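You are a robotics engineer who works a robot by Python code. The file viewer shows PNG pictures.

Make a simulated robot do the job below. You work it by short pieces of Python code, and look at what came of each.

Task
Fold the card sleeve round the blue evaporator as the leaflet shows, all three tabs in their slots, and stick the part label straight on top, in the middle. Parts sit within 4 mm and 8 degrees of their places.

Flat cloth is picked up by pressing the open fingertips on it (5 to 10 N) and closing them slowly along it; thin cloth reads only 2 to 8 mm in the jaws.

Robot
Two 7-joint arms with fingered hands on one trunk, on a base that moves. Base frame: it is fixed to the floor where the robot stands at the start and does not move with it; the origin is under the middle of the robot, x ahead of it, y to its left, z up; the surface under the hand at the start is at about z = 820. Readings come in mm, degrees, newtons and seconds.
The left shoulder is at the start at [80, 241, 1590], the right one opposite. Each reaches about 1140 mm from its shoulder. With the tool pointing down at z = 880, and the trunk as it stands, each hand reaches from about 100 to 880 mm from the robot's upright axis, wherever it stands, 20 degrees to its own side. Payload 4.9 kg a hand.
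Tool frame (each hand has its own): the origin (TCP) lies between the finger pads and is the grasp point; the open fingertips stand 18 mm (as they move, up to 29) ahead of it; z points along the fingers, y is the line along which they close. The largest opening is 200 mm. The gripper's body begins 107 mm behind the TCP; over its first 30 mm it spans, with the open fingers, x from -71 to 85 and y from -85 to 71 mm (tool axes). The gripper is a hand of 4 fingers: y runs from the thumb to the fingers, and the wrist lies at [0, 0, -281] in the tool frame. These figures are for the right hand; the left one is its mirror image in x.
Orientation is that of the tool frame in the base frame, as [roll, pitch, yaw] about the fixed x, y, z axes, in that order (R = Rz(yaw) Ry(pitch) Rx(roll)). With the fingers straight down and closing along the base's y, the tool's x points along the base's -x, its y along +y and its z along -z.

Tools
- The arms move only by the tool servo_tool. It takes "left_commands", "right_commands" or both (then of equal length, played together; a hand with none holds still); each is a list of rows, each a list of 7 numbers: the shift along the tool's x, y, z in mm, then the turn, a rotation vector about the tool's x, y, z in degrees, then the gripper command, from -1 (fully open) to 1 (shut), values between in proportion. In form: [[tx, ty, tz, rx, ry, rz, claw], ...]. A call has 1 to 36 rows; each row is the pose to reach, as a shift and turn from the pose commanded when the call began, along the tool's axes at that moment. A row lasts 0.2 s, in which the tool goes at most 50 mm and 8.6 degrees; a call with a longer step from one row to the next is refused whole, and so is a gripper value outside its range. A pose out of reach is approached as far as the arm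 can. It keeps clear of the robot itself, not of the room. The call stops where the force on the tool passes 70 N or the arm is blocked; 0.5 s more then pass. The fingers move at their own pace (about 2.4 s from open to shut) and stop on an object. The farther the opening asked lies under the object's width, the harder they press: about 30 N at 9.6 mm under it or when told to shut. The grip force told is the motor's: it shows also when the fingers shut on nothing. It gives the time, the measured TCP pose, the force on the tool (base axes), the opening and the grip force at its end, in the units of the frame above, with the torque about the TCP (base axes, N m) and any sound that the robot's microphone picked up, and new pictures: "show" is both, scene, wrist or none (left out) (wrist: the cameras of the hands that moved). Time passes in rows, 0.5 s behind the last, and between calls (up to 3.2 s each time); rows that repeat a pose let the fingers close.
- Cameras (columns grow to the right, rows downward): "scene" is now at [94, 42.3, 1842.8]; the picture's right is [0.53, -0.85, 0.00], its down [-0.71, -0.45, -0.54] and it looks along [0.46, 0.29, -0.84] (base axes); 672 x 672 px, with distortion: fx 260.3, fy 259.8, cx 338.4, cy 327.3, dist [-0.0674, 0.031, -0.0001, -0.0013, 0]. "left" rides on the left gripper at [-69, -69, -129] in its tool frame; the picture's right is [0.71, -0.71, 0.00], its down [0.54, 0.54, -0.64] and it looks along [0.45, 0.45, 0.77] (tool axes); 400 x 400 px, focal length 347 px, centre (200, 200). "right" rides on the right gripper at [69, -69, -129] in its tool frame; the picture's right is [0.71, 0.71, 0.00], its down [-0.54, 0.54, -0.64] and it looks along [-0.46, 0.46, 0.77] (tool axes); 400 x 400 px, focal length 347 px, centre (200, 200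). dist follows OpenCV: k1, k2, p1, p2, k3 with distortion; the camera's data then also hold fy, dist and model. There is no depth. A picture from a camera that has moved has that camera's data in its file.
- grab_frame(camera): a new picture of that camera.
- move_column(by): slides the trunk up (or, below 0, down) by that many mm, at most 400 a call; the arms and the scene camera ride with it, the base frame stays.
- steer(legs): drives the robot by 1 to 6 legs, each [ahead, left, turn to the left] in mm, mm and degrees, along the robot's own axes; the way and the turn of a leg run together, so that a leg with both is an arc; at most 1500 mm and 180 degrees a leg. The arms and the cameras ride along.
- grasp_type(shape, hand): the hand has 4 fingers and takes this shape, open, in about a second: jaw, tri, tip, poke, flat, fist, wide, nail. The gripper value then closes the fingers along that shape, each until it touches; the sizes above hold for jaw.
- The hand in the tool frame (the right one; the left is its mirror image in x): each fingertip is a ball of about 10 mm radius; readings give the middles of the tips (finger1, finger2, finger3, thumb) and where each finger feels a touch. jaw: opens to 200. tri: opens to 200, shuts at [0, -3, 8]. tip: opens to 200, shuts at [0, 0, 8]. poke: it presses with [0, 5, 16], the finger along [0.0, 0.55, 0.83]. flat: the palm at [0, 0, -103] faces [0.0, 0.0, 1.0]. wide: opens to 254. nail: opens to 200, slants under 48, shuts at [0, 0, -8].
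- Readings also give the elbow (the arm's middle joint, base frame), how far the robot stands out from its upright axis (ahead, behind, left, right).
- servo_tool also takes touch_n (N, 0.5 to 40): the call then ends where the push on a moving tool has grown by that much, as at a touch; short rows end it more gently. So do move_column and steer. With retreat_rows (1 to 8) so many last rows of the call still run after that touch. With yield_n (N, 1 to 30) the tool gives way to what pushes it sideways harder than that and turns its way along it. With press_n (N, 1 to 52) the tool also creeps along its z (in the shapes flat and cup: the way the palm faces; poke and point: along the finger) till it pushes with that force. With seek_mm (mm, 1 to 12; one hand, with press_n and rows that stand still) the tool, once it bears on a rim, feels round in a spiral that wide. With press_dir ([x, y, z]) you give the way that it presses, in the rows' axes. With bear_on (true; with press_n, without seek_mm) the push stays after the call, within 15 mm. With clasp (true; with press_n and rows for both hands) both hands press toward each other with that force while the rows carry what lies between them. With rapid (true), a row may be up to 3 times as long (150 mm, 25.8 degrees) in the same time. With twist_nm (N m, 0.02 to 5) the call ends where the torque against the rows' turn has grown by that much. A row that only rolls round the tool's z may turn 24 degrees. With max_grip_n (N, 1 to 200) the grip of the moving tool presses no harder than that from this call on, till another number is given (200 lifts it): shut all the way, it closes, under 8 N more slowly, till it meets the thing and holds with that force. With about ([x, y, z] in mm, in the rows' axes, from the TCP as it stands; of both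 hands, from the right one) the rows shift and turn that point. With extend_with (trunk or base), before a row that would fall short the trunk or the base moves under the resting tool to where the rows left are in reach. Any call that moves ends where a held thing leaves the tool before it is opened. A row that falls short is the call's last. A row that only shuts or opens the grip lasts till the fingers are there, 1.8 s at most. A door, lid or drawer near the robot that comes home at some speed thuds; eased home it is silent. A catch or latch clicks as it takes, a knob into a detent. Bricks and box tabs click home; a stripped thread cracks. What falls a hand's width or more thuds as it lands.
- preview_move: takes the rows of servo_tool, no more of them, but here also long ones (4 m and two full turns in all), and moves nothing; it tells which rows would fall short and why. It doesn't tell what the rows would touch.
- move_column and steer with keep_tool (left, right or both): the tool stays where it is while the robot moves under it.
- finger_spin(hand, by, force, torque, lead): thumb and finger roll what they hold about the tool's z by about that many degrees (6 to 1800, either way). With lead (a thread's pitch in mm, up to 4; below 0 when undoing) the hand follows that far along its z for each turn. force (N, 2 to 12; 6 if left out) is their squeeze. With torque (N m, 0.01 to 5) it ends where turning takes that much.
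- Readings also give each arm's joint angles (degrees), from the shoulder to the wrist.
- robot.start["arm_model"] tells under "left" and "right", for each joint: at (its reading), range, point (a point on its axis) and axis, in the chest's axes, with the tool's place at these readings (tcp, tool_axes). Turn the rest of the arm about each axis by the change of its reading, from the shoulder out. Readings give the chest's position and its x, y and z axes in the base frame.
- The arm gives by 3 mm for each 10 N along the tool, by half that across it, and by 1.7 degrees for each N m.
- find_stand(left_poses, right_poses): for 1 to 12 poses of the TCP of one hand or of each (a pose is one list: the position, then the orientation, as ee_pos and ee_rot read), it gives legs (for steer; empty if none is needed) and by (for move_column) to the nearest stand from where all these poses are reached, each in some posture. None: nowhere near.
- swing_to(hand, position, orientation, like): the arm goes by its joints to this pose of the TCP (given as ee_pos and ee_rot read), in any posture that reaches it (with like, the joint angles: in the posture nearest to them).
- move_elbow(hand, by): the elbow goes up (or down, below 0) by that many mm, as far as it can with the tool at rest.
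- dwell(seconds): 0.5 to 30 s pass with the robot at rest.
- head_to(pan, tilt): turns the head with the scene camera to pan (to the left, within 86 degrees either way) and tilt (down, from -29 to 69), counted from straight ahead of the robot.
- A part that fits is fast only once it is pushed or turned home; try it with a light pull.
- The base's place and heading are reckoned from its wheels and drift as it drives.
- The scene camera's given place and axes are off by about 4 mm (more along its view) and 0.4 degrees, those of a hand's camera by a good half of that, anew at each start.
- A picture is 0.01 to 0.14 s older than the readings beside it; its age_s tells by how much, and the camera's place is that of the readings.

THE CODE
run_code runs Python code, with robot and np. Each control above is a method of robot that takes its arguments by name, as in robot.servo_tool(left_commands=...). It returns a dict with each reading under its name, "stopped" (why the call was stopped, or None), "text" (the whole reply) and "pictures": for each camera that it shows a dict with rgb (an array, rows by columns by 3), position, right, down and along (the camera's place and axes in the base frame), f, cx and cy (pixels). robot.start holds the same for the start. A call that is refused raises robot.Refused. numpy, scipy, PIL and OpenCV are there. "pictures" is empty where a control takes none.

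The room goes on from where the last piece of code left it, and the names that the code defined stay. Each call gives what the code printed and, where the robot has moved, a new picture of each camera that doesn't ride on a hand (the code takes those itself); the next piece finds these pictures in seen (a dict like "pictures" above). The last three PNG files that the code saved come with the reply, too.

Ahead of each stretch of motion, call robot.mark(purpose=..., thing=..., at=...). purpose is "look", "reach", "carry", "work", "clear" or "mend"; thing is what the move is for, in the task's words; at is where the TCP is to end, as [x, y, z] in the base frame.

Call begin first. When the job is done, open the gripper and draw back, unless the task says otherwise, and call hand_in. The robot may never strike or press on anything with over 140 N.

Request:
begin()

```text
The code runs in /workdir/runs/start0.
time_s: 0.0
left_ee_pos: [332.3, 682.3, 1123.9]
left_ee_rot: [-179.9, 0.0, 180.0]
left_wrist_force: [0.4, 0.3, 0.3]
left_moment: [0.05, 0.01, 0.0]
left_opening: 199.9
left_grasp_force: 0.2
left_shape: jaw
left_fingertips: [[-109.5, 0.3, 7.6], [0.2, 109.8, 7.9], [109.7, 0.4, 8.2], [-0.3, -110.4, 7.4]]
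left_joint angles: [-60.3, -54.5, 90.1, 114.3, 56.9, -103.8, 80.4]
left_elbow: [-63.6, 578.2, 1330.6]
right_ee_pos: [586.0, -36.6, 1021.0]
right_ee_rot: [-179.9, -0.1, -180.0]
right_wrist_force: [0.5, 1.2, 0.5]
right_moment: [-0.03, 0.02, 0.04]
right_opening: 199.7
right_grasp_force: 0.0
right_shape: jaw
right_fingertips: [[109.0, -0.1, 8.8], [0.2, 109.3, 7.6], [-109.0, 0.3, 7.6], [-0.7, -109.6, 8.0]]
right_joint angles: [3.1, 16.0, -30.1, 100.7, 8.8, -114.3, -60.3]
right_elbow: [238.2, -228.3, 1172.1]
trunk travel left (down, up): [-608.0, 232.0]
robot x, y, heading: [-1.3, 3.9, 0.1]
stands out: [706.0, 300.0, 803.0, 319.0]
chest position: [3.1, 4.2, 1590.0]
chest axes: [[1.0, 0.0, -0.0023], [0.0, 1.0, -0.0024], [0.0023, 0.0024, 1.0]]
head pan, tilt: [32.3, 56.8]
at 0 s; pictures: scene
```

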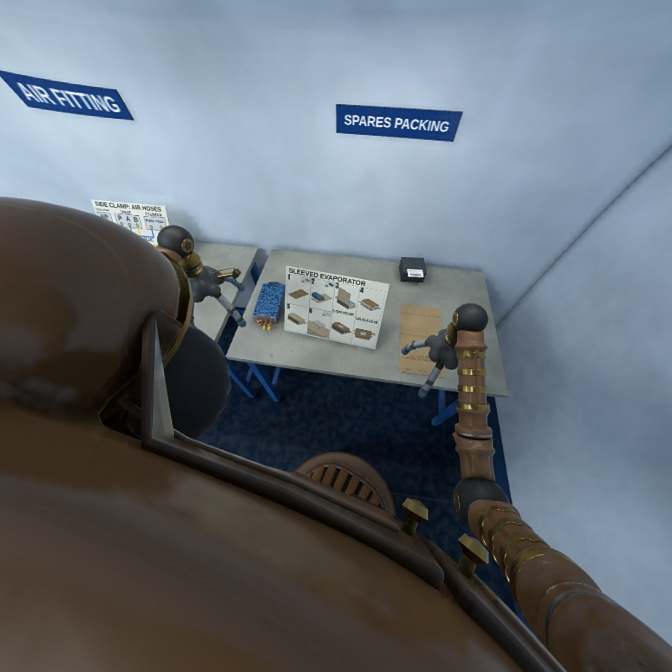

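```python
import numpy as np, cv2, os
from PIL import Image
print(robot.start.keys())
print(robot.start['text'])
print(robot.start['arm_model'])
pic=robot.start['pictures']['scene']
print({k:v for k,v in pic.items() if k!='rgb'})
def crop(p,box,s,name):
    im=Image.fromarray(p['rgb'] if isinstance(p,dict) else p).crop(box)
    im=im.resize((int(im.width*s),int(im.height*s)),Image.LANCZOS); im.save(name)
crop(pic,(220,230,520,420),4,'a.png')
L=robot.grab_frame(camera='left'); R=robot.grab_frame(camera='right')
print(L['text'],R['text'])
crop(L['pictures']['left'],(0,0,400,400),2,'l.png')
crop(R['pictures']['right'],(0,0,400,400),2,'r.png')
print(os.listdir('.'))
```

```text
dict_keys(['stopped', 'text', 'time_s', 'left_ee_pos', 'left_ee_rot', 'left_wrist_force', 'left_moment', 'left_opening', 'left_grasp_force', 'left_shape', 'left_fingertips', 'left_joint angles', 'left_elbow', 'right_ee_pos', 'right_ee_rot', 'right_wrist_force', 'right_moment', 'right_opening', 'right_grasp_force', 'right_shape', 'right_fingertips', 'right_joint angles', 'right_elbow', 'trunk travel left (down, up)', 'robot x, y, heading', 'stands out', 'chest position', 'chest axes', 'head pan, tilt', 'pictures', 'arm_model'])
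time_s: 0.0
left_ee_pos: [332.3, 682.3, 1123.9]
left_ee_rot: [-179.9, 0.0, 180.0]
left_wrist_force: [0.4, 0.3, 0.3]
left_moment: [0.05, 0.01, 0.0]
left_opening: 199.9
left_grasp_force: 0.2
left_shape: jaw
left_fingertips: [[-109.5, 0.3, 7.6], [0.2, 109.8, 7.9], [109.7, 0.4, 8.2], [-0.3, -110.4, 7.4]]
left_joint angles: [-60.3, -54.5, 90.1, 114.3, 56.9, -103.8, 80.4]
left_elbow: [-63.6, 578.2, 1330.6]
right_ee_pos: [586.0, -36.6, 1021.0]
right_ee_rot: [-179.9, -0.1, -180.0]
right_wrist_force: [0.5, 1.2, 0.5]
right_moment: [-0.03, 0.02, 0.04]
right_opening: 199.7
right_grasp_force: 0.0
right_shape: jaw
right_fingertips: [[109.0, -0.1, 8.8], [0.2, 109.3, 7.6], [-109.0, 0.3, 7.6], [-0.7, -109.6, 8.0]]
right_joint angles: [3.1, 16.0, -30.1, 100.7, 8.8, -114.3, -60.3]
right_elbow: [238.2, -228.3, 1172.1]
trunk travel left (down, up): [-608.0, 232.0]
robot x, y, heading: [-1.3, 3.9, 0.1]
stands out: [706.0, 300.0, 803.0, 319.0]
chest position: [3.1, 4.2, 1590.0]
chest axes: [[1.0, 0.0, -0.0023], [0.0, 1.0, -0.0024], [0.0023, 0.0024, 1.0]]
head pan, tilt: [32.3, 56.8]
{'left': {'at': [-60.34, -54.48, 90.12, 114.28, 56.93, -103.84, 80.43], 'range': [[-107.0, 107.0], [-66.0, 124.0], [-147.0, 147.0], [2.0, 147.0], [-164.0, 164.0], [-115.0, 115.0], [-172.0, 172.0]], 'point': [[76.1, 236.9, 111.2], [76.4, 237.1, 0.9], [22.5, 332.2, -77.0], [-67.2, 574.6, -258.4], [58.8, 631.0, -248.1], [327.3, 676.1, -179.9], [327.5, 676.4, -249.9]], 'axis': [[-0.0023, -0.0024, 1.0], [-0.8689, -0.4949, -0.0032], [0.4015, -0.7086, 0.5802], [0.2913, -0.5018, -0.8144], [-0.9566, -0.1608, -0.243], [0.1665, -0.986, -0.0029], [-0.0034, -0.0035, 1.0]], 'slides': [False, False, False, False, False, False, False], 'tcp': [328.3, 677.1, -460.6], 'tool_axes': [[-1.0, -0.0003, -0.0034], [-0.0003, 1.0, 0.0035], [0.0034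, 0.0035, -1.0]]}, 'right': {'at': [3.13, 16.04, -30.13, 100.68, 8.78, -114.3, -60.34], 'range': [[-107.0, 107.0], [-66.0, 124.0], [-147.0, 147.0], [2.0, 147.0], [-164.0, 164.0], [-115.0, 115.0], [-172.0, 172.0]], 'point': [[76.1, -245.0, 110.0], [76.4, -244.7, -0.3], [113.7, -246.5, -129.1], [236.2, -231.6, -419.8], [358.5, -169.2, -402.0], [580.4, -43.0, -285.3], [580.7, -42.7, -355.3]], 'axis': [[0.0023, 0.0024, -1.0], [-0.0546, -0.9985, -0.0025], [0.2781, -0.0128, -0.9605], [0.4342, -0.8903, 0.1376], [0.7904, 0.4497, 0.4159], [0.495, -0.8689, -0.0013], [0.0036, 0.0035, -1.0]], 'slides': [False, False, False, False, False, False, False], 'tcp': [581.4, -42.0, -566.0], 'tool_axes': [[-1.0, -0.0002, -0.0036], [-0.0002, 1.0, 0.0035], [0.0036, 0.0035, -1.0]]}}
{'position': array([  94. ,   42.3, 1842.8]), 'right': array([ 5.346e-01, -8.451e-01,  8.000e-04]), 'down': array([-0.7087, -0.4488, -0.5444]), 'along': array([ 0.4605,  0.2905, -0.8388]), 'f': 260.3, 'cx': 338.4, 'cy': 327.3, 'fy': 259.8, 'dist': array([-0.0674,  0.031 , -0.0001, -0.0013,  0.    ]), 'model': 'radial', 'age_s': 0.034}
taken taken
['now.json', '.link', 'r.png', '.new', 'a.png', '.mark', '.shown', 'l.png', 'printed.txt', 'pics']
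at 0 s; pictures: a.png, l.png, r.png
```

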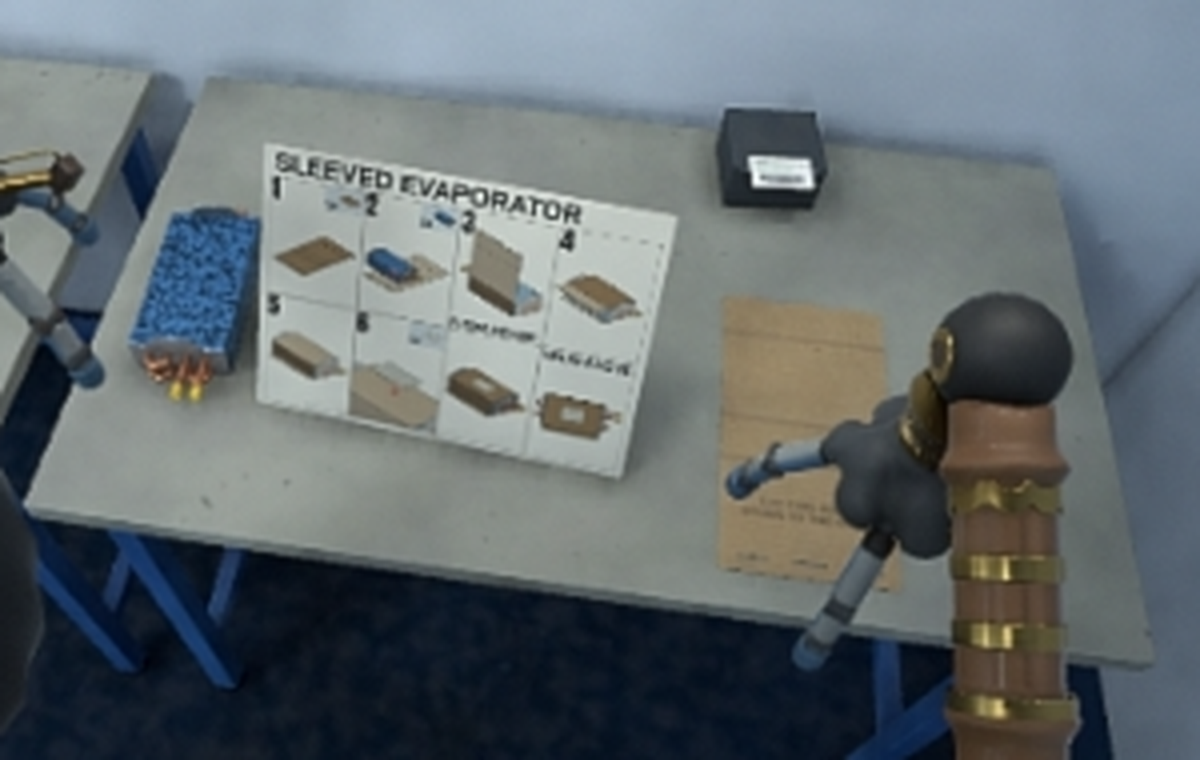

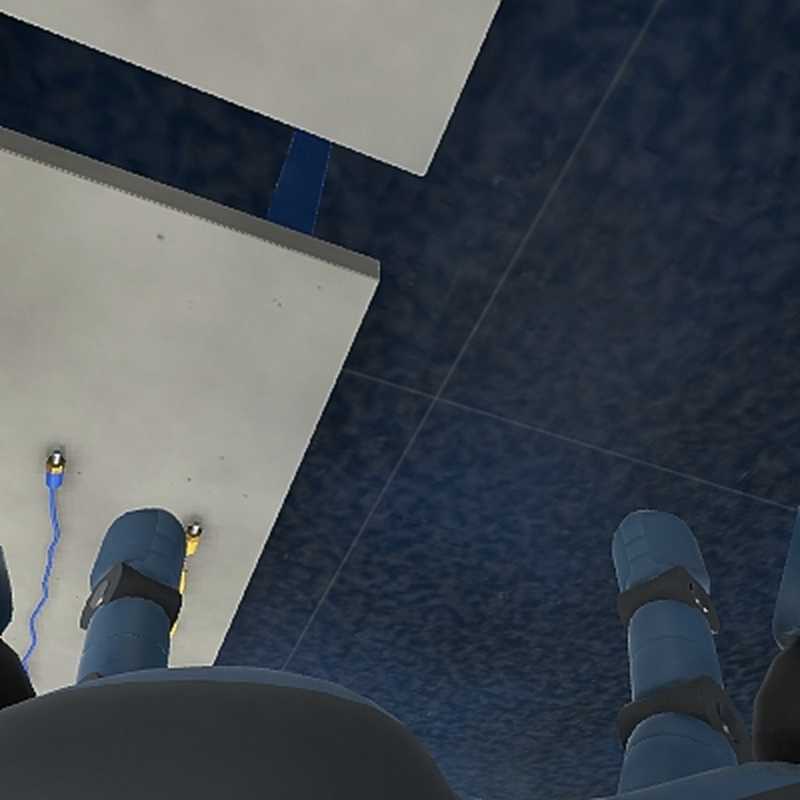

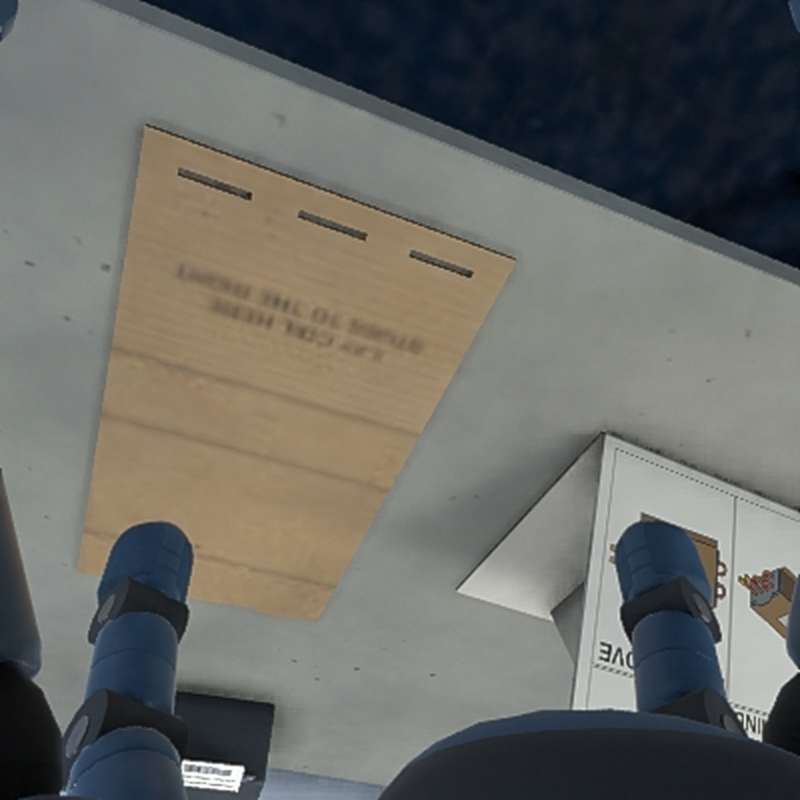

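```python
from scipy.spatial.transform import Rotation as Rot
np.set_printoptions(precision=1,suppress=True,linewidth=160)
def camK(p):
    return np.array([[p['f'],0,p['cx']],[0,p.get('fy',p['f']),p['cy']],[0,0,1.]]), np.array(p.get('dist',np.zeros(5)),float)
def camR(p): return np.array([p['right'],p['down'],p['along']],float).T
def ray(p,u,v):
    K,d=camK(p)
    x=cv2.undistortPointsIter(np.array([[[u,v]]],float),K,d,None,None,(cv2.TERM_CRITERIA_COUNT|cv2.TERM_CRITERIA_EPS,50,1e-9))[0,0]
    r=camR(p)@np.array([x[0],x[1],1]); return r/np.linalg.norm(r)
def onz(p,u,v,z):
    r=ray(p,u,v); o=np.array(p['position'],float); return o+r*(z-o[2])/r[2]
def proj(p,P):
    K,d=camK(p); P=np.atleast_2d(np.array(P,float))
    Q=(P-np.array(p['position']))@camR(p)
    uv,_=cv2.projectPoints(Q,np.zeros(3),np.zeros(3),K,d); return uv[:,0,:]
def tri(obs):
    A=np.zeros((3,3));b=np.zeros(3)
    for p,u,v in obs:
        r=ray(p,u,v);M=np.eye(3)-np.outer(r,r);A+=M;b+=M@np.array(p['position'])
    X=np.linalg.solve(A,b)
    return X,[np.linalg.norm(proj(p,X)[0]-[u,v]) for p,u,v in obs]
S0=pic; R0=R['pictures']['right']; L0=L['pictures']['left']
def sa(x,y): return (220+x/4-.5,230+y/4-.5)
print('table')
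for x,y in [(27,508),(1153,661),(1051,162),(208,78)]: print(onz(S0,*sa(x,y),820))
print('card')
for x,y in [(720,568),(900,590),(881,314),(724,296)]: print(onz(S0,*sa(x,y),820))
for x,y in [(516,259),(146,126),(79,571),(319,621)]: print(onz(R0,x/2-.5,y/2-.5,820))
print(tri([(S0,*sa(720,568)),(R0,516/2-.5,259/2-.5)]))
print(tri([(S0,*sa(724,296)),(R0,319/2-.5,621/2-.5)]))
print(tri([(S0,*sa(881,314)),(R0,79/2-.5,571/2-.5)]))
print('leaflet')
for x,y in [(257,402),(623,477)]: print(onz(S0,*sa(x,y),820))
print(onz(R0,604/2,433/2,820),onz(R0,458/2,591/2,820))
print('evap')
for x,y in [(135,345),(225,352),(257,218),(172,212)]: print(onz(S0,*sa(x,y),870))
print('disp')
for x,y in [(724,205),(815,207)]: print(onz(S0,*sa(x,y),820))
crop(S0,(278,260,396,355),10,'a.png')
crop(S0,(240,270,300,340),12,'b.png')
crop(R0,(30,50,270,320),4,'r.png')
```

```text
table
[261.  731.9 820. ]
[ 748.4 -369.4  820. ]
[1412.9  -81.1  820. ]
[ 910.4 1023.6  820. ]
card
[605.   57.6 820. ]
[ 683.5 -116.   820. ]
[1022.8   31.1  820. ]
[942.3 209.8 820. ]
[600.4  62.9 820. ]
[ 678.6 -112.9  820. ]
[1012.3   33.8  820. ]
[932.9 211.4 820. ]
(array([598.1,  57.1, 832.1]), [np.float64(0.1638723435457637), np.float64(0.7862109435899792)])
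(array([936.8, 210.8, 821.1]), [np.float64(0.7564862273194786), np.float64(2.383917540189253)])
(array([1023. ,   33.7,  815.9]), [np.float64(0.7699849538810477), np.float64(2.674315099173203)])
leaflet
[506.5 603.7 820. ]
[646.9 196.7 820. ]
[639.4 202.  820. ] [821.7 264.1 820. ]
evap
[471.7 745.1 870. ]
[519.9 650.3 870. ]
[700.7 749.5 870. ]
[651.5 847.6 870. ]
disp
[1084.   274.9  820. ]
[1147.6  170.   820. ]
at 0 s; pictures: a.png, b.png, r.png
```

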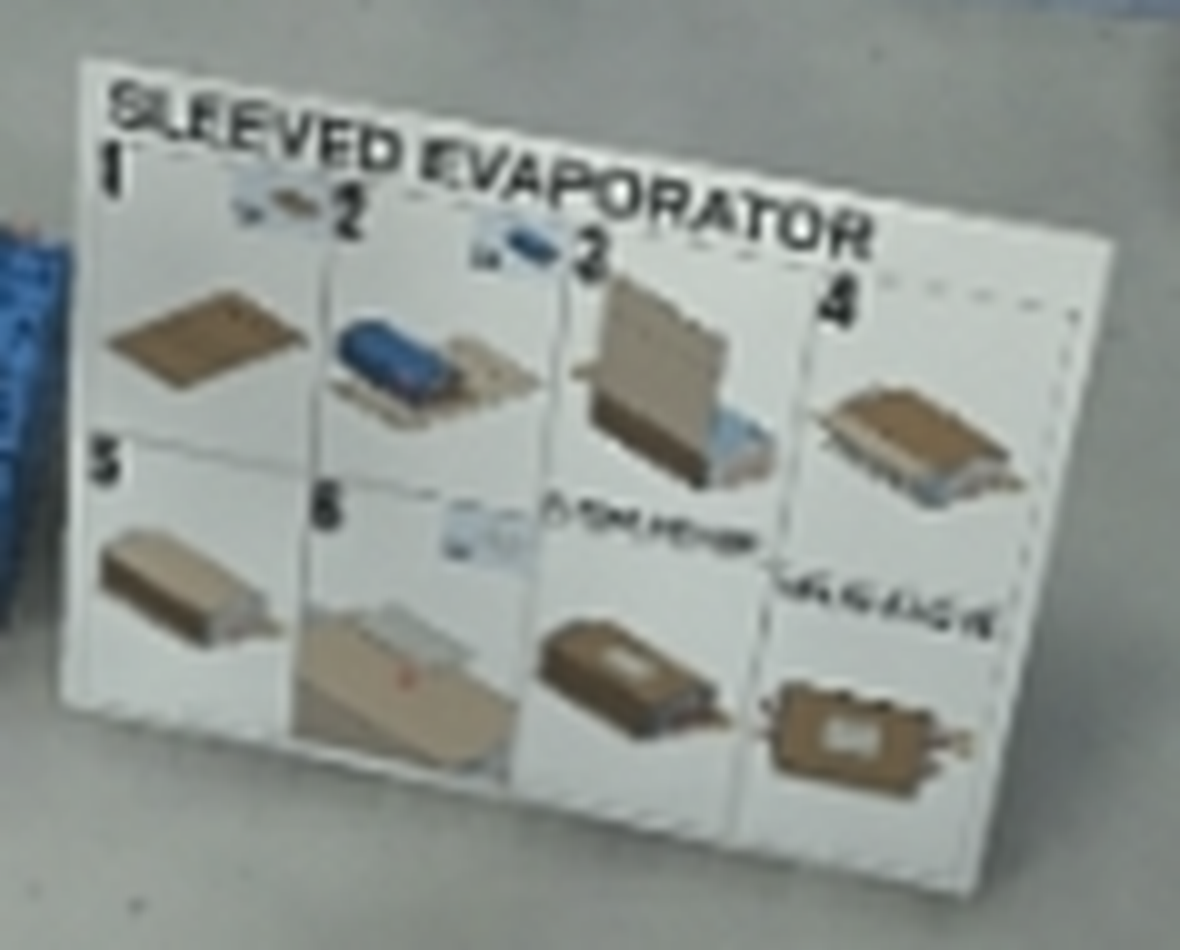

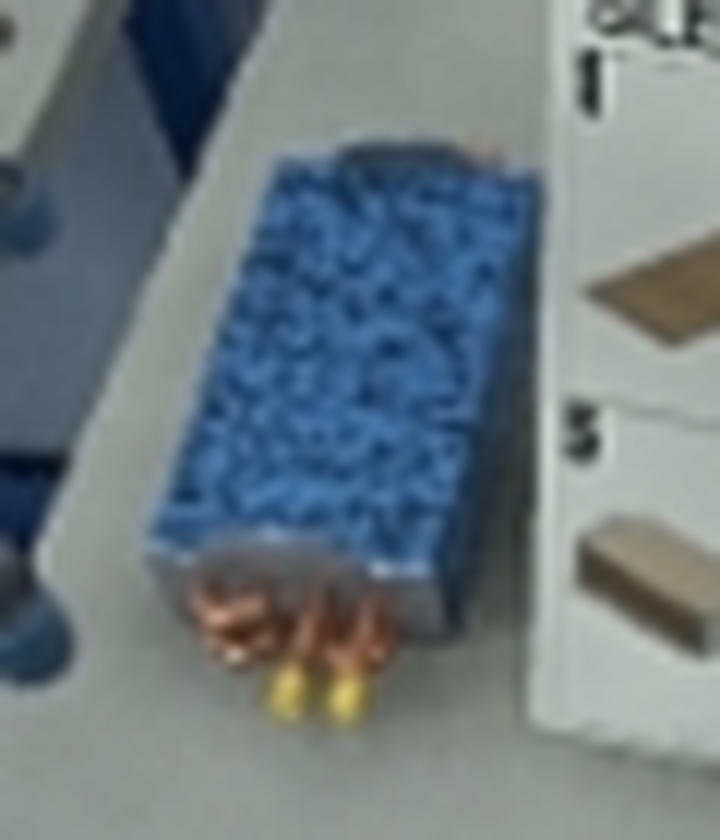

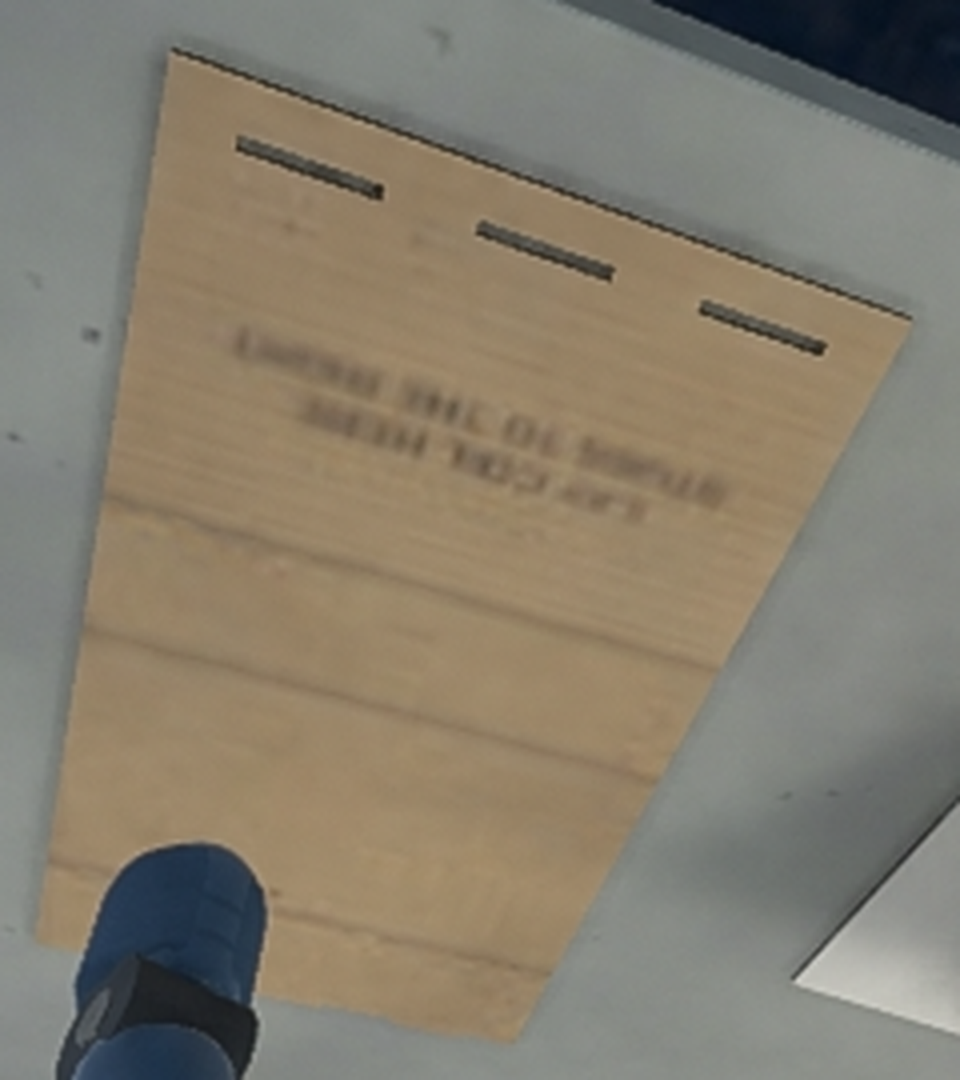

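```python
TH=np.radians(23.9)
def Rz(a): 
    return np.array([[np.cos(a),-np.sin(a),0],[np.sin(a),np.cos(a),0],[0,0,1]])
RT=Rz(TH)
def T2B(P): return np.array(P,float)@RT.T
def B2T(P): return np.array(P,float)@RT
def ortho(p,ur,vr,z,s,name=None,grid=20):
    # table frame: u ahead (image up), v left (image left)
    us=np.arange(ur[1],ur[0],-1/s); vs=np.arange(vr[1],vr[0],-1/s)
    U,V=np.meshgrid(us,vs,indexing='ij')
    P=T2B(np.stack([U.ravel(),V.ravel(),np.full(U.size,z)],1))
    Q=(P-np.array(p['position']))@camR(p)
    K,d=camK(p); x=Q[:,0]/Q[:,2]; y=Q[:,1]/Q[:,2]; r2=x*x+y*y
    k=1+d[0]*r2+d[1]*r2*r2+d[4]*r2**3
    xd=x*k+2*d[2]*x*y+d[3]*(r2+2*x*x); yd=y*k+d[2]*(r2+2*y*y)+2*d[3]*x*y
    mx=(K[0,0]*xd+K[0,2]); my=(K[1,1]*yd+K[1,2]); mx[Q[:,2]<=0]=-100
    im=cv2.remap(p['rgb'],mx.reshape(U.shape).astype('f4'),my.reshape(U.shape).astype('f4'),cv2.INTER_CUBIC)
    raw=im.copy()
    if grid:
        for u in np.arange(np.ceil(ur[0]/grid)*grid,ur[1],grid):
            r=int(round((ur[1]-u)*s)); cv2.line(im,(0,r),(10,r),(255,0,0),1); cv2.putText(im,str(int(u)),(12,r+4),0,.4,(255,255,0),1)
            for v in np.arange(np.ceil(vr[0]/grid)*grid,vr[1],grid):
                c=int(round((vr[1]-v)*s)); cv2.circle(im,(c,r),1,(255,0,0),-1)
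        for v in np.arange(np.ceil(vr[0]/grid)*grid,vr[1],grid):
            c=int(round((vr[1]-v)*s)); cv2.line(im,(c,0),(c,10),(255,0,0),1); cv2.putText(im,str(int(v)),(c-15,22),0,.4,(255,255,0),1)
    if name: Image.fromarray(im).save(name)
    return im,raw
ortho(R0,(530,990),(-420,-140),822,2.5,'r.png')
ortho(S0,(480,1320),(-680,620),820,1,'a.png',50);
```

```text
at 0 s; pictures: r.png, a.png
```

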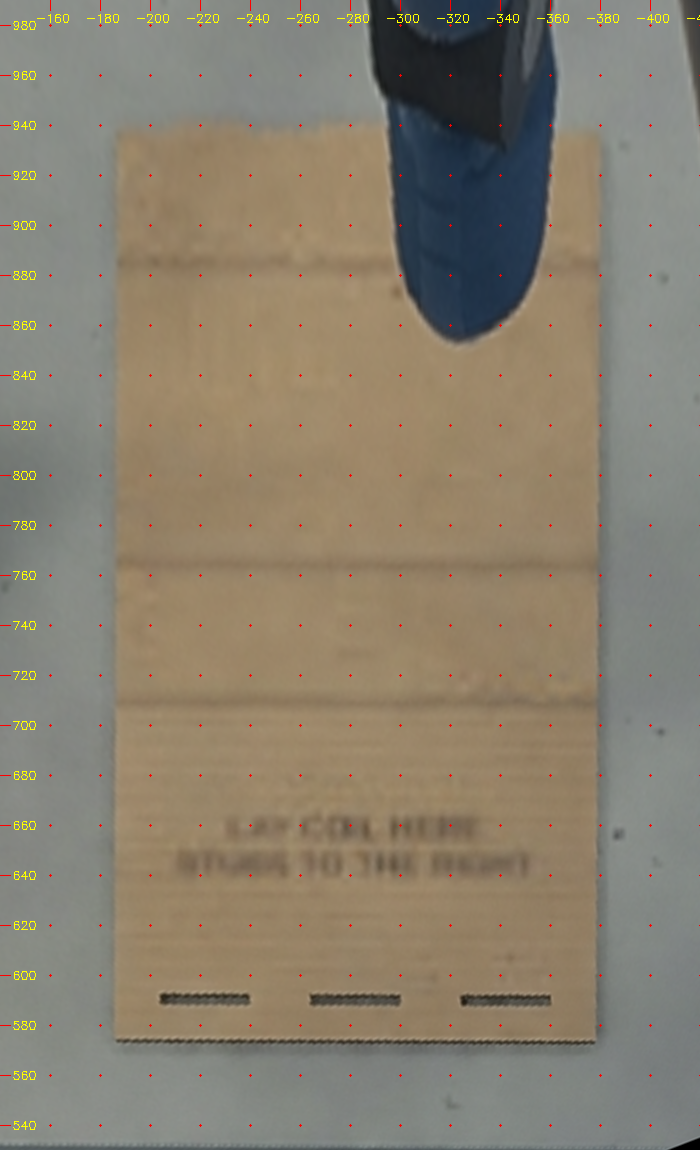

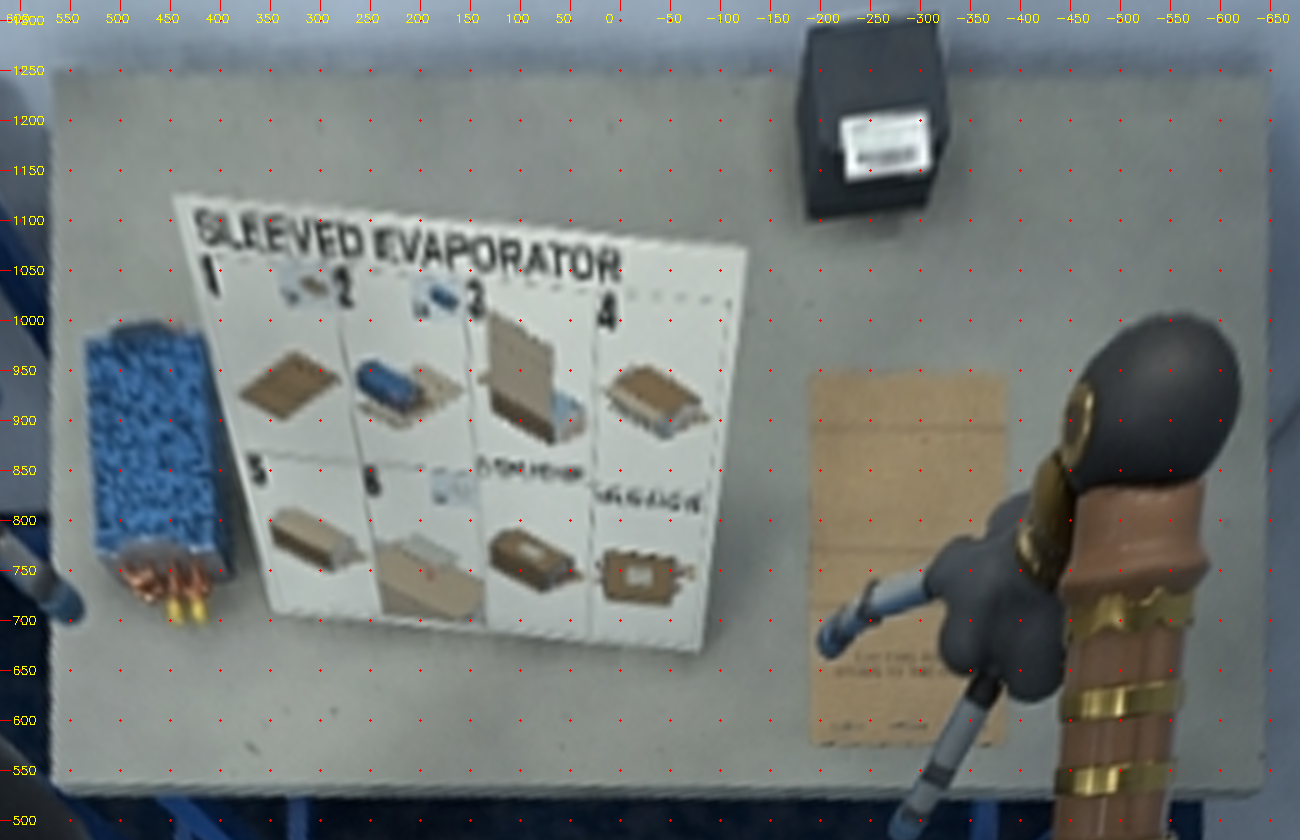

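```python
crop(R0,(70,335,160,400),12,'r.png')
crop(S0,(392,250,434,290),24,'a.png')
for u,v in [(505,420),(512,500),(490,400),(280,400),(432,424),(255,397),(340,452),(300,468),(390,490)]:
    print((u,v),B2T(onz(S0,u,v,0)))
crop(S0,(180,330,560,560),3,'b.png')
print([m for m in dir(robot) if not m.startswith('_')])
```

```text
(505, 420) [  688.7 -1099.3     0. ]
(512, 500) [  204.6 -1051.3     0. ]
(490, 400) [  821.9 -1014.7     0. ]
(280, 400) [607.4 497.8   0. ]
(432, 424) [ 593.4 -581.5    0. ]
(255, 397) [600.7 683.5   0. ]
(340, 452) [329.4  21.5   0. ]
(300, 468) [198.4 258.2   0. ]
(390, 490) [ 158.3 -312.4    0. ]
['Refused', 'start']
at 0 s; pictures: r.png, a.png, b.png
```

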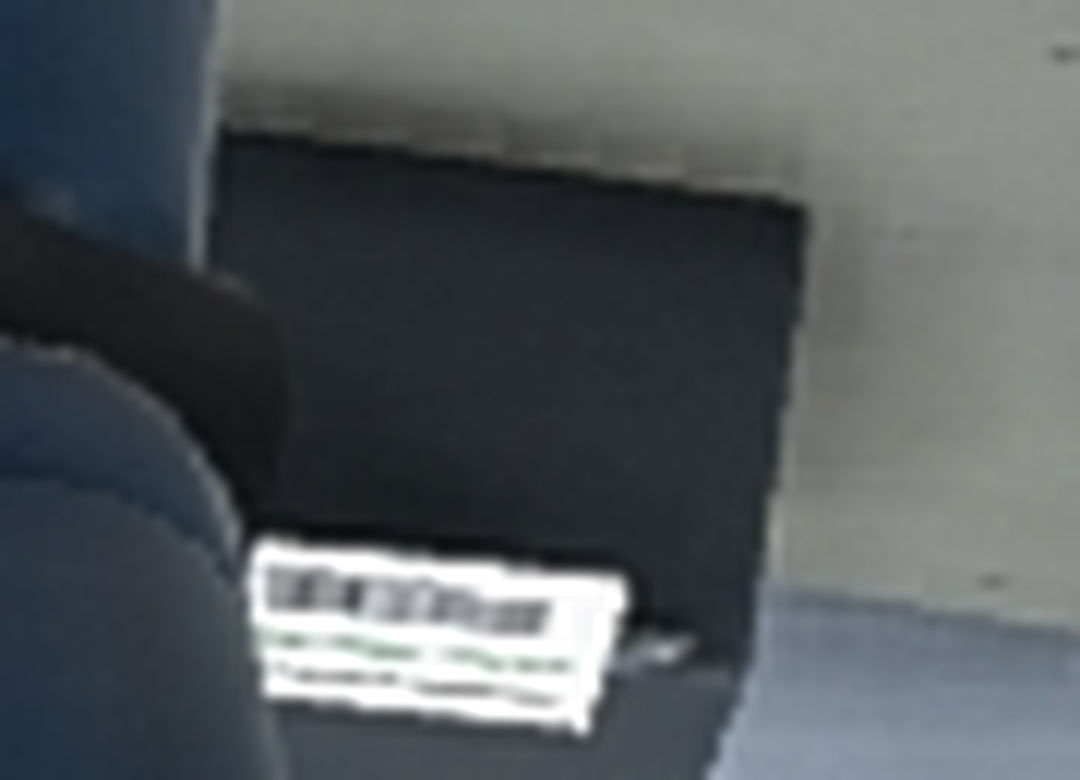

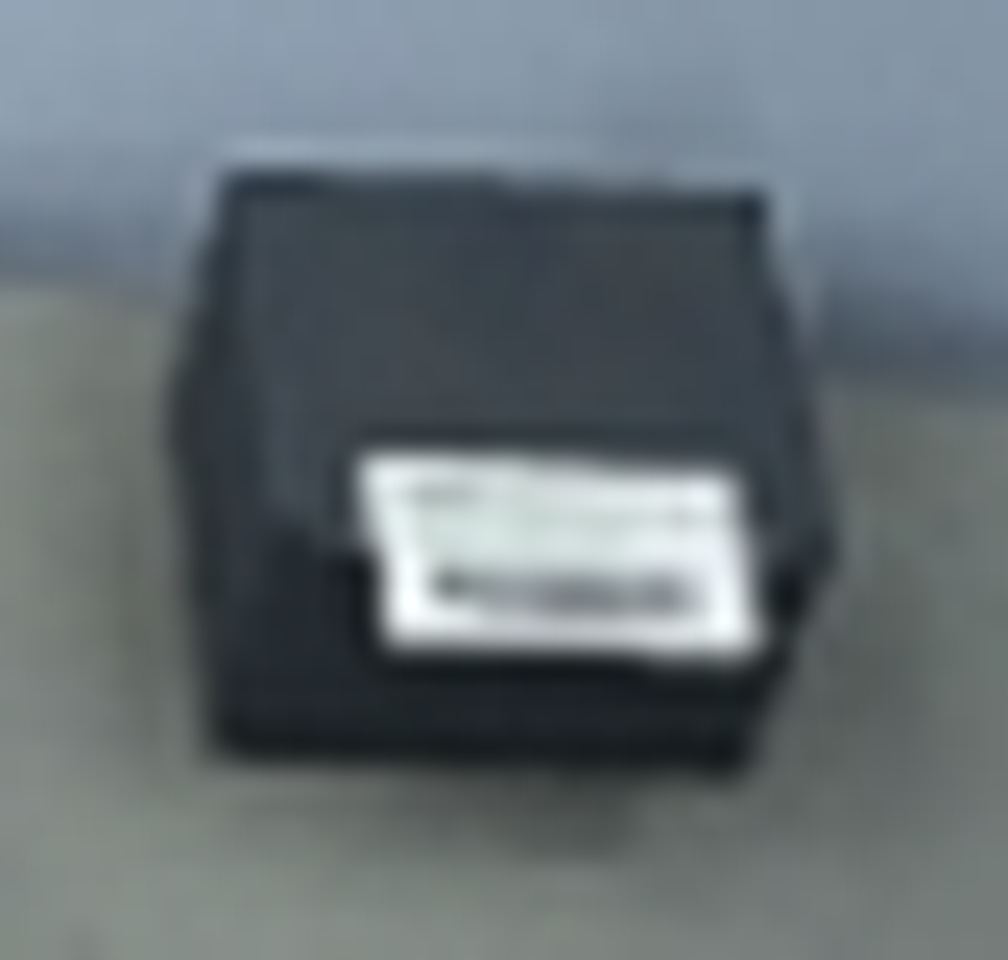

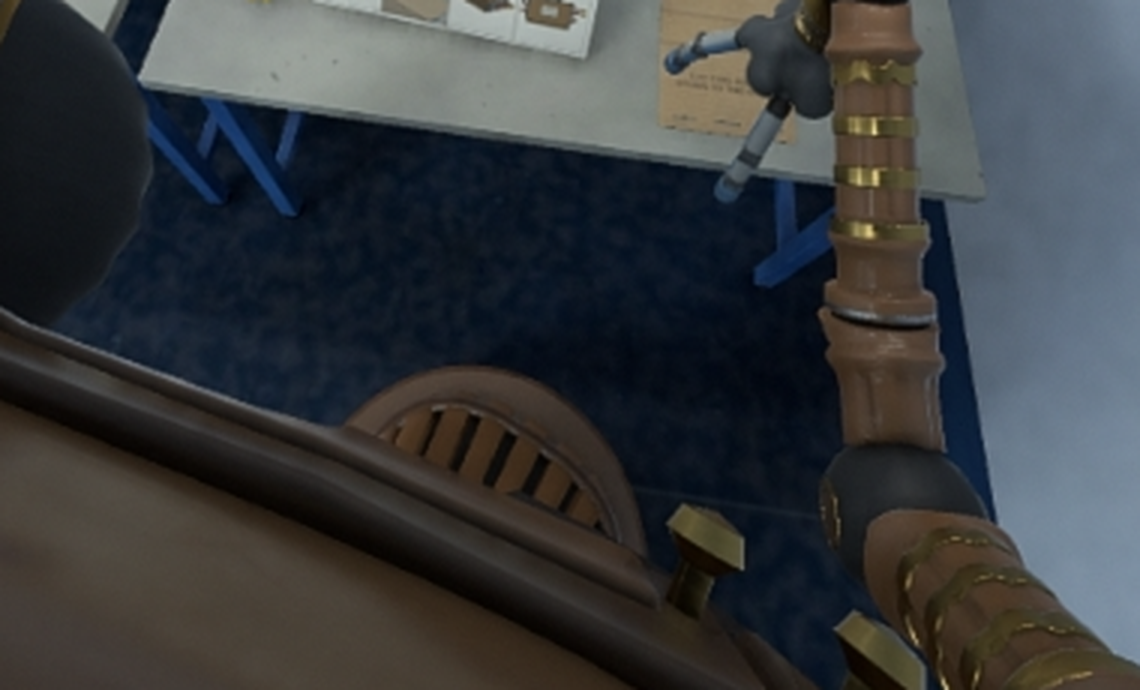

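```python
ST=dict(robot.start)
def upd(r):
    for k,v in r.items():
        if k not in('pictures',): ST[k]=v
    return r
def pose(h):
    return np.array(ST[h+'_ee_pos'],float), Rot.from_euler('xyz',ST[h+'_ee_rot'],degrees=True).as_matrix()
def poseT(h):
    p,R_=pose(h); return B2T(p), RT.T@R_
robot.mark(purpose='reach',thing='blue evaporator',at=[float(x) for x in T2B([502,482,1124])])
r=upd(robot.steer(legs=[[212,-166,23.8]]))
print(r['text'])
x,y,hd=r['robot x, y, heading']; print('robot T',B2T([x,y,0]),hd)
print(poseT('left')[0],poseT('right')[0])
R1=robot.grab_frame(camera='right')['pictures']['right']
S1=r['pictures']['scene']
crop(R1,(0,0,400,400),2.5,'r.png')
```

```text
time_s: 2.1
left_ee_pos: [260.0, 647.3, 1123.4]
left_ee_rot: [-179.8, 0.1, -155.4]
left_wrist_force: [-0.2, 0.4, 0.3]
left_moment: [-0.04, -0.03, 0.01]
left_opening: 200.0
left_grasp_force: 0.0
left_shape: jaw
left_fingertips: [[-109.5, 0.3, 7.6], [0.2, 109.8, 7.9], [109.7, 0.4, 8.2], [-0.3, -110.4, 7.4]]
left_joint angles: [-60.2, -54.5, 90.1, 114.2, 57.0, -103.9, 80.3]
left_elbow: [-55.2, 386.5, 1330.2]
right_ee_pos: [788.7, 98.1, 1022.9]
right_ee_rot: [-179.8, 0.0, -155.3]
right_wrist_force: [-0.4, 0.2, -0.1]
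right_moment: [-0.03, -0.03, -0.02]
right_opening: 199.7
right_grasp_force: 0.0
right_shape: jaw
right_fingertips: [[109.0, -0.1, 8.8], [0.2, 109.3, 7.6], [-109.0, 0.3, 7.6], [-0.7, -109.6, 8.0]]
right_joint angles: [3.0, 16.1, -30.2, 100.7, 8.7, -114.4, -60.2]
right_elbow: [557.0, -224.0, 1170.5]
trunk travel left (down, up): [-608.0, 232.0]
robot x, y, heading: [242.1, -110.6, 24.4]
stands out: [704.0, 300.0, 805.0, 317.0]
chest position: [243.7, -107.2, 1589.9]
chest axes: [[0.9099, 0.4148, -0.0006], [-0.4148, 0.9099, -0.0036], [-0.001, 0.0036, 1.0]]
head pan, tilt: [32.3, 56.8]
robot T [ 176.5 -199.2    0. ] 24.4
[ 500.   486.5 1123.4] [ 760.8 -229.8 1022.9]
at 2 s; pictures: scene, r.png
```

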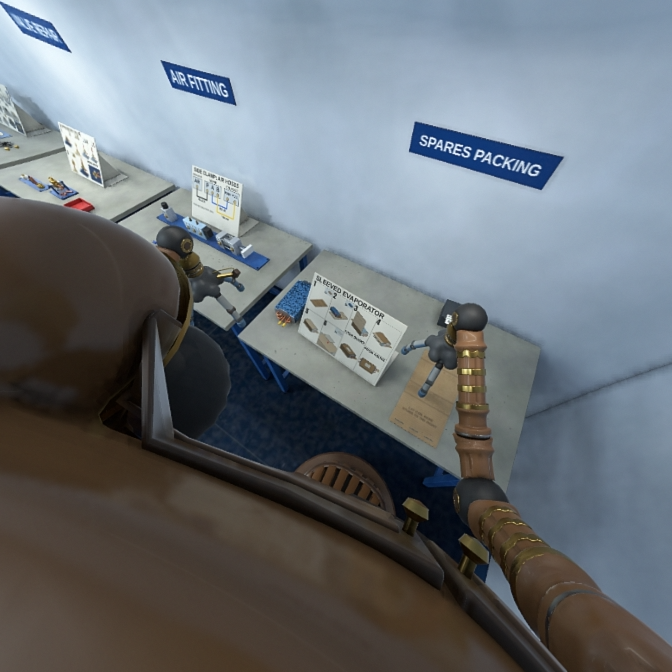

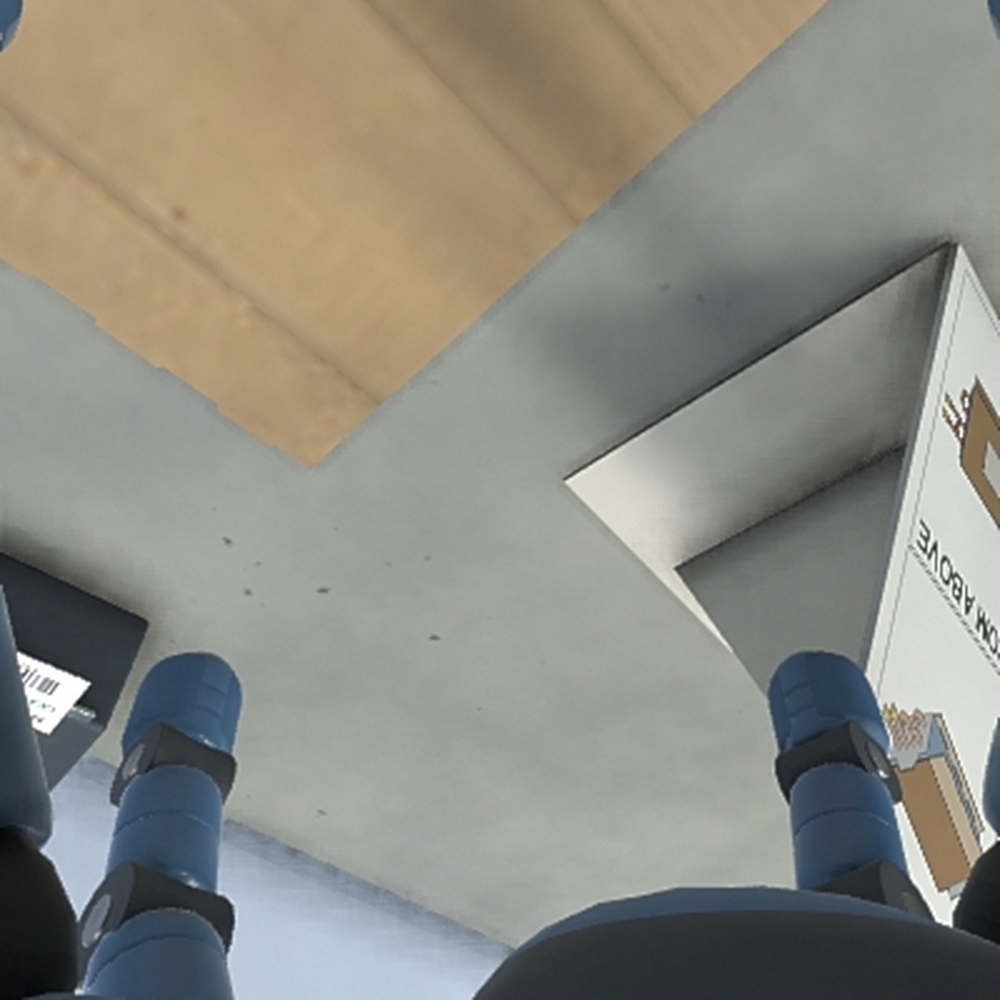

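```python
ortho(R1,(660,980),(-360,-60),822,3,'r.png')
ortho(S1,(480,1320),(-680,620),820,1,'a.png',50)
crop(S1,(265,262,415,392),8,'b.png')
def pt(p,x,y,s,x0=0,y0=0): return (p,x0+x/s-.5,y0+y/s-.5)
for nm,o in [('card far-left',[pt(R0,319,621,2),pt(R1,311,467,2.5)]),('stand corner',[pt(R0,458,591,2),pt(R1,565,481,2.5)]),('stand front',[pt(R0,604,433,2),pt(R1,956,243,2.5)]),
  ('disp corner',[pt(R0,806,210,12,70,335),pt(R1,149,624,2.5)]),('label near-left',[pt(R0,628,578,12,70,335),pt(R1,91,682,2.5)]),('label far-left',[pt(R0,585,732,12,70,335),pt(R1,47,734,2.5)]),
  ('crease1',[pt(R0,722,668,4,30,50),pt(R1,700,118,2.5)]),('crease2',[pt(R0,658,781,4,30,50),pt(R1,583,222,2.5)]),('crease3',[pt(R0,554,973,4,30,50),pt(R1,381,403,2.5)])]:
    X,e=tri(o); print(nm,B2T(X),np.array(e))
```

```text
card far-left [ 936.5 -184.3  821.6] [0.5 0.8]
stand corner [854.5 -93.4 822.6] [0.5 0.7]
stand front [664.1 -76.2 823.2] [0.9 1.2]
disp corner [1085.8 -182.4  825.1] [1.3 1.9]
label near-left [1051.8 -206.8  898.2] [1.3 2. ]
label far-left [1100.7 -202.1  900.4] [1.  1.5]
crease1 [ 708.4 -184.4  821.2] [0.9 1.4]
crease2 [ 763.6 -185.6  823.2] [1.  1.4]
crease3 [ 884.5 -184.9  821.7] [0.6 1. ]
at 2 s; pictures: r.png, a.png, b.png
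```

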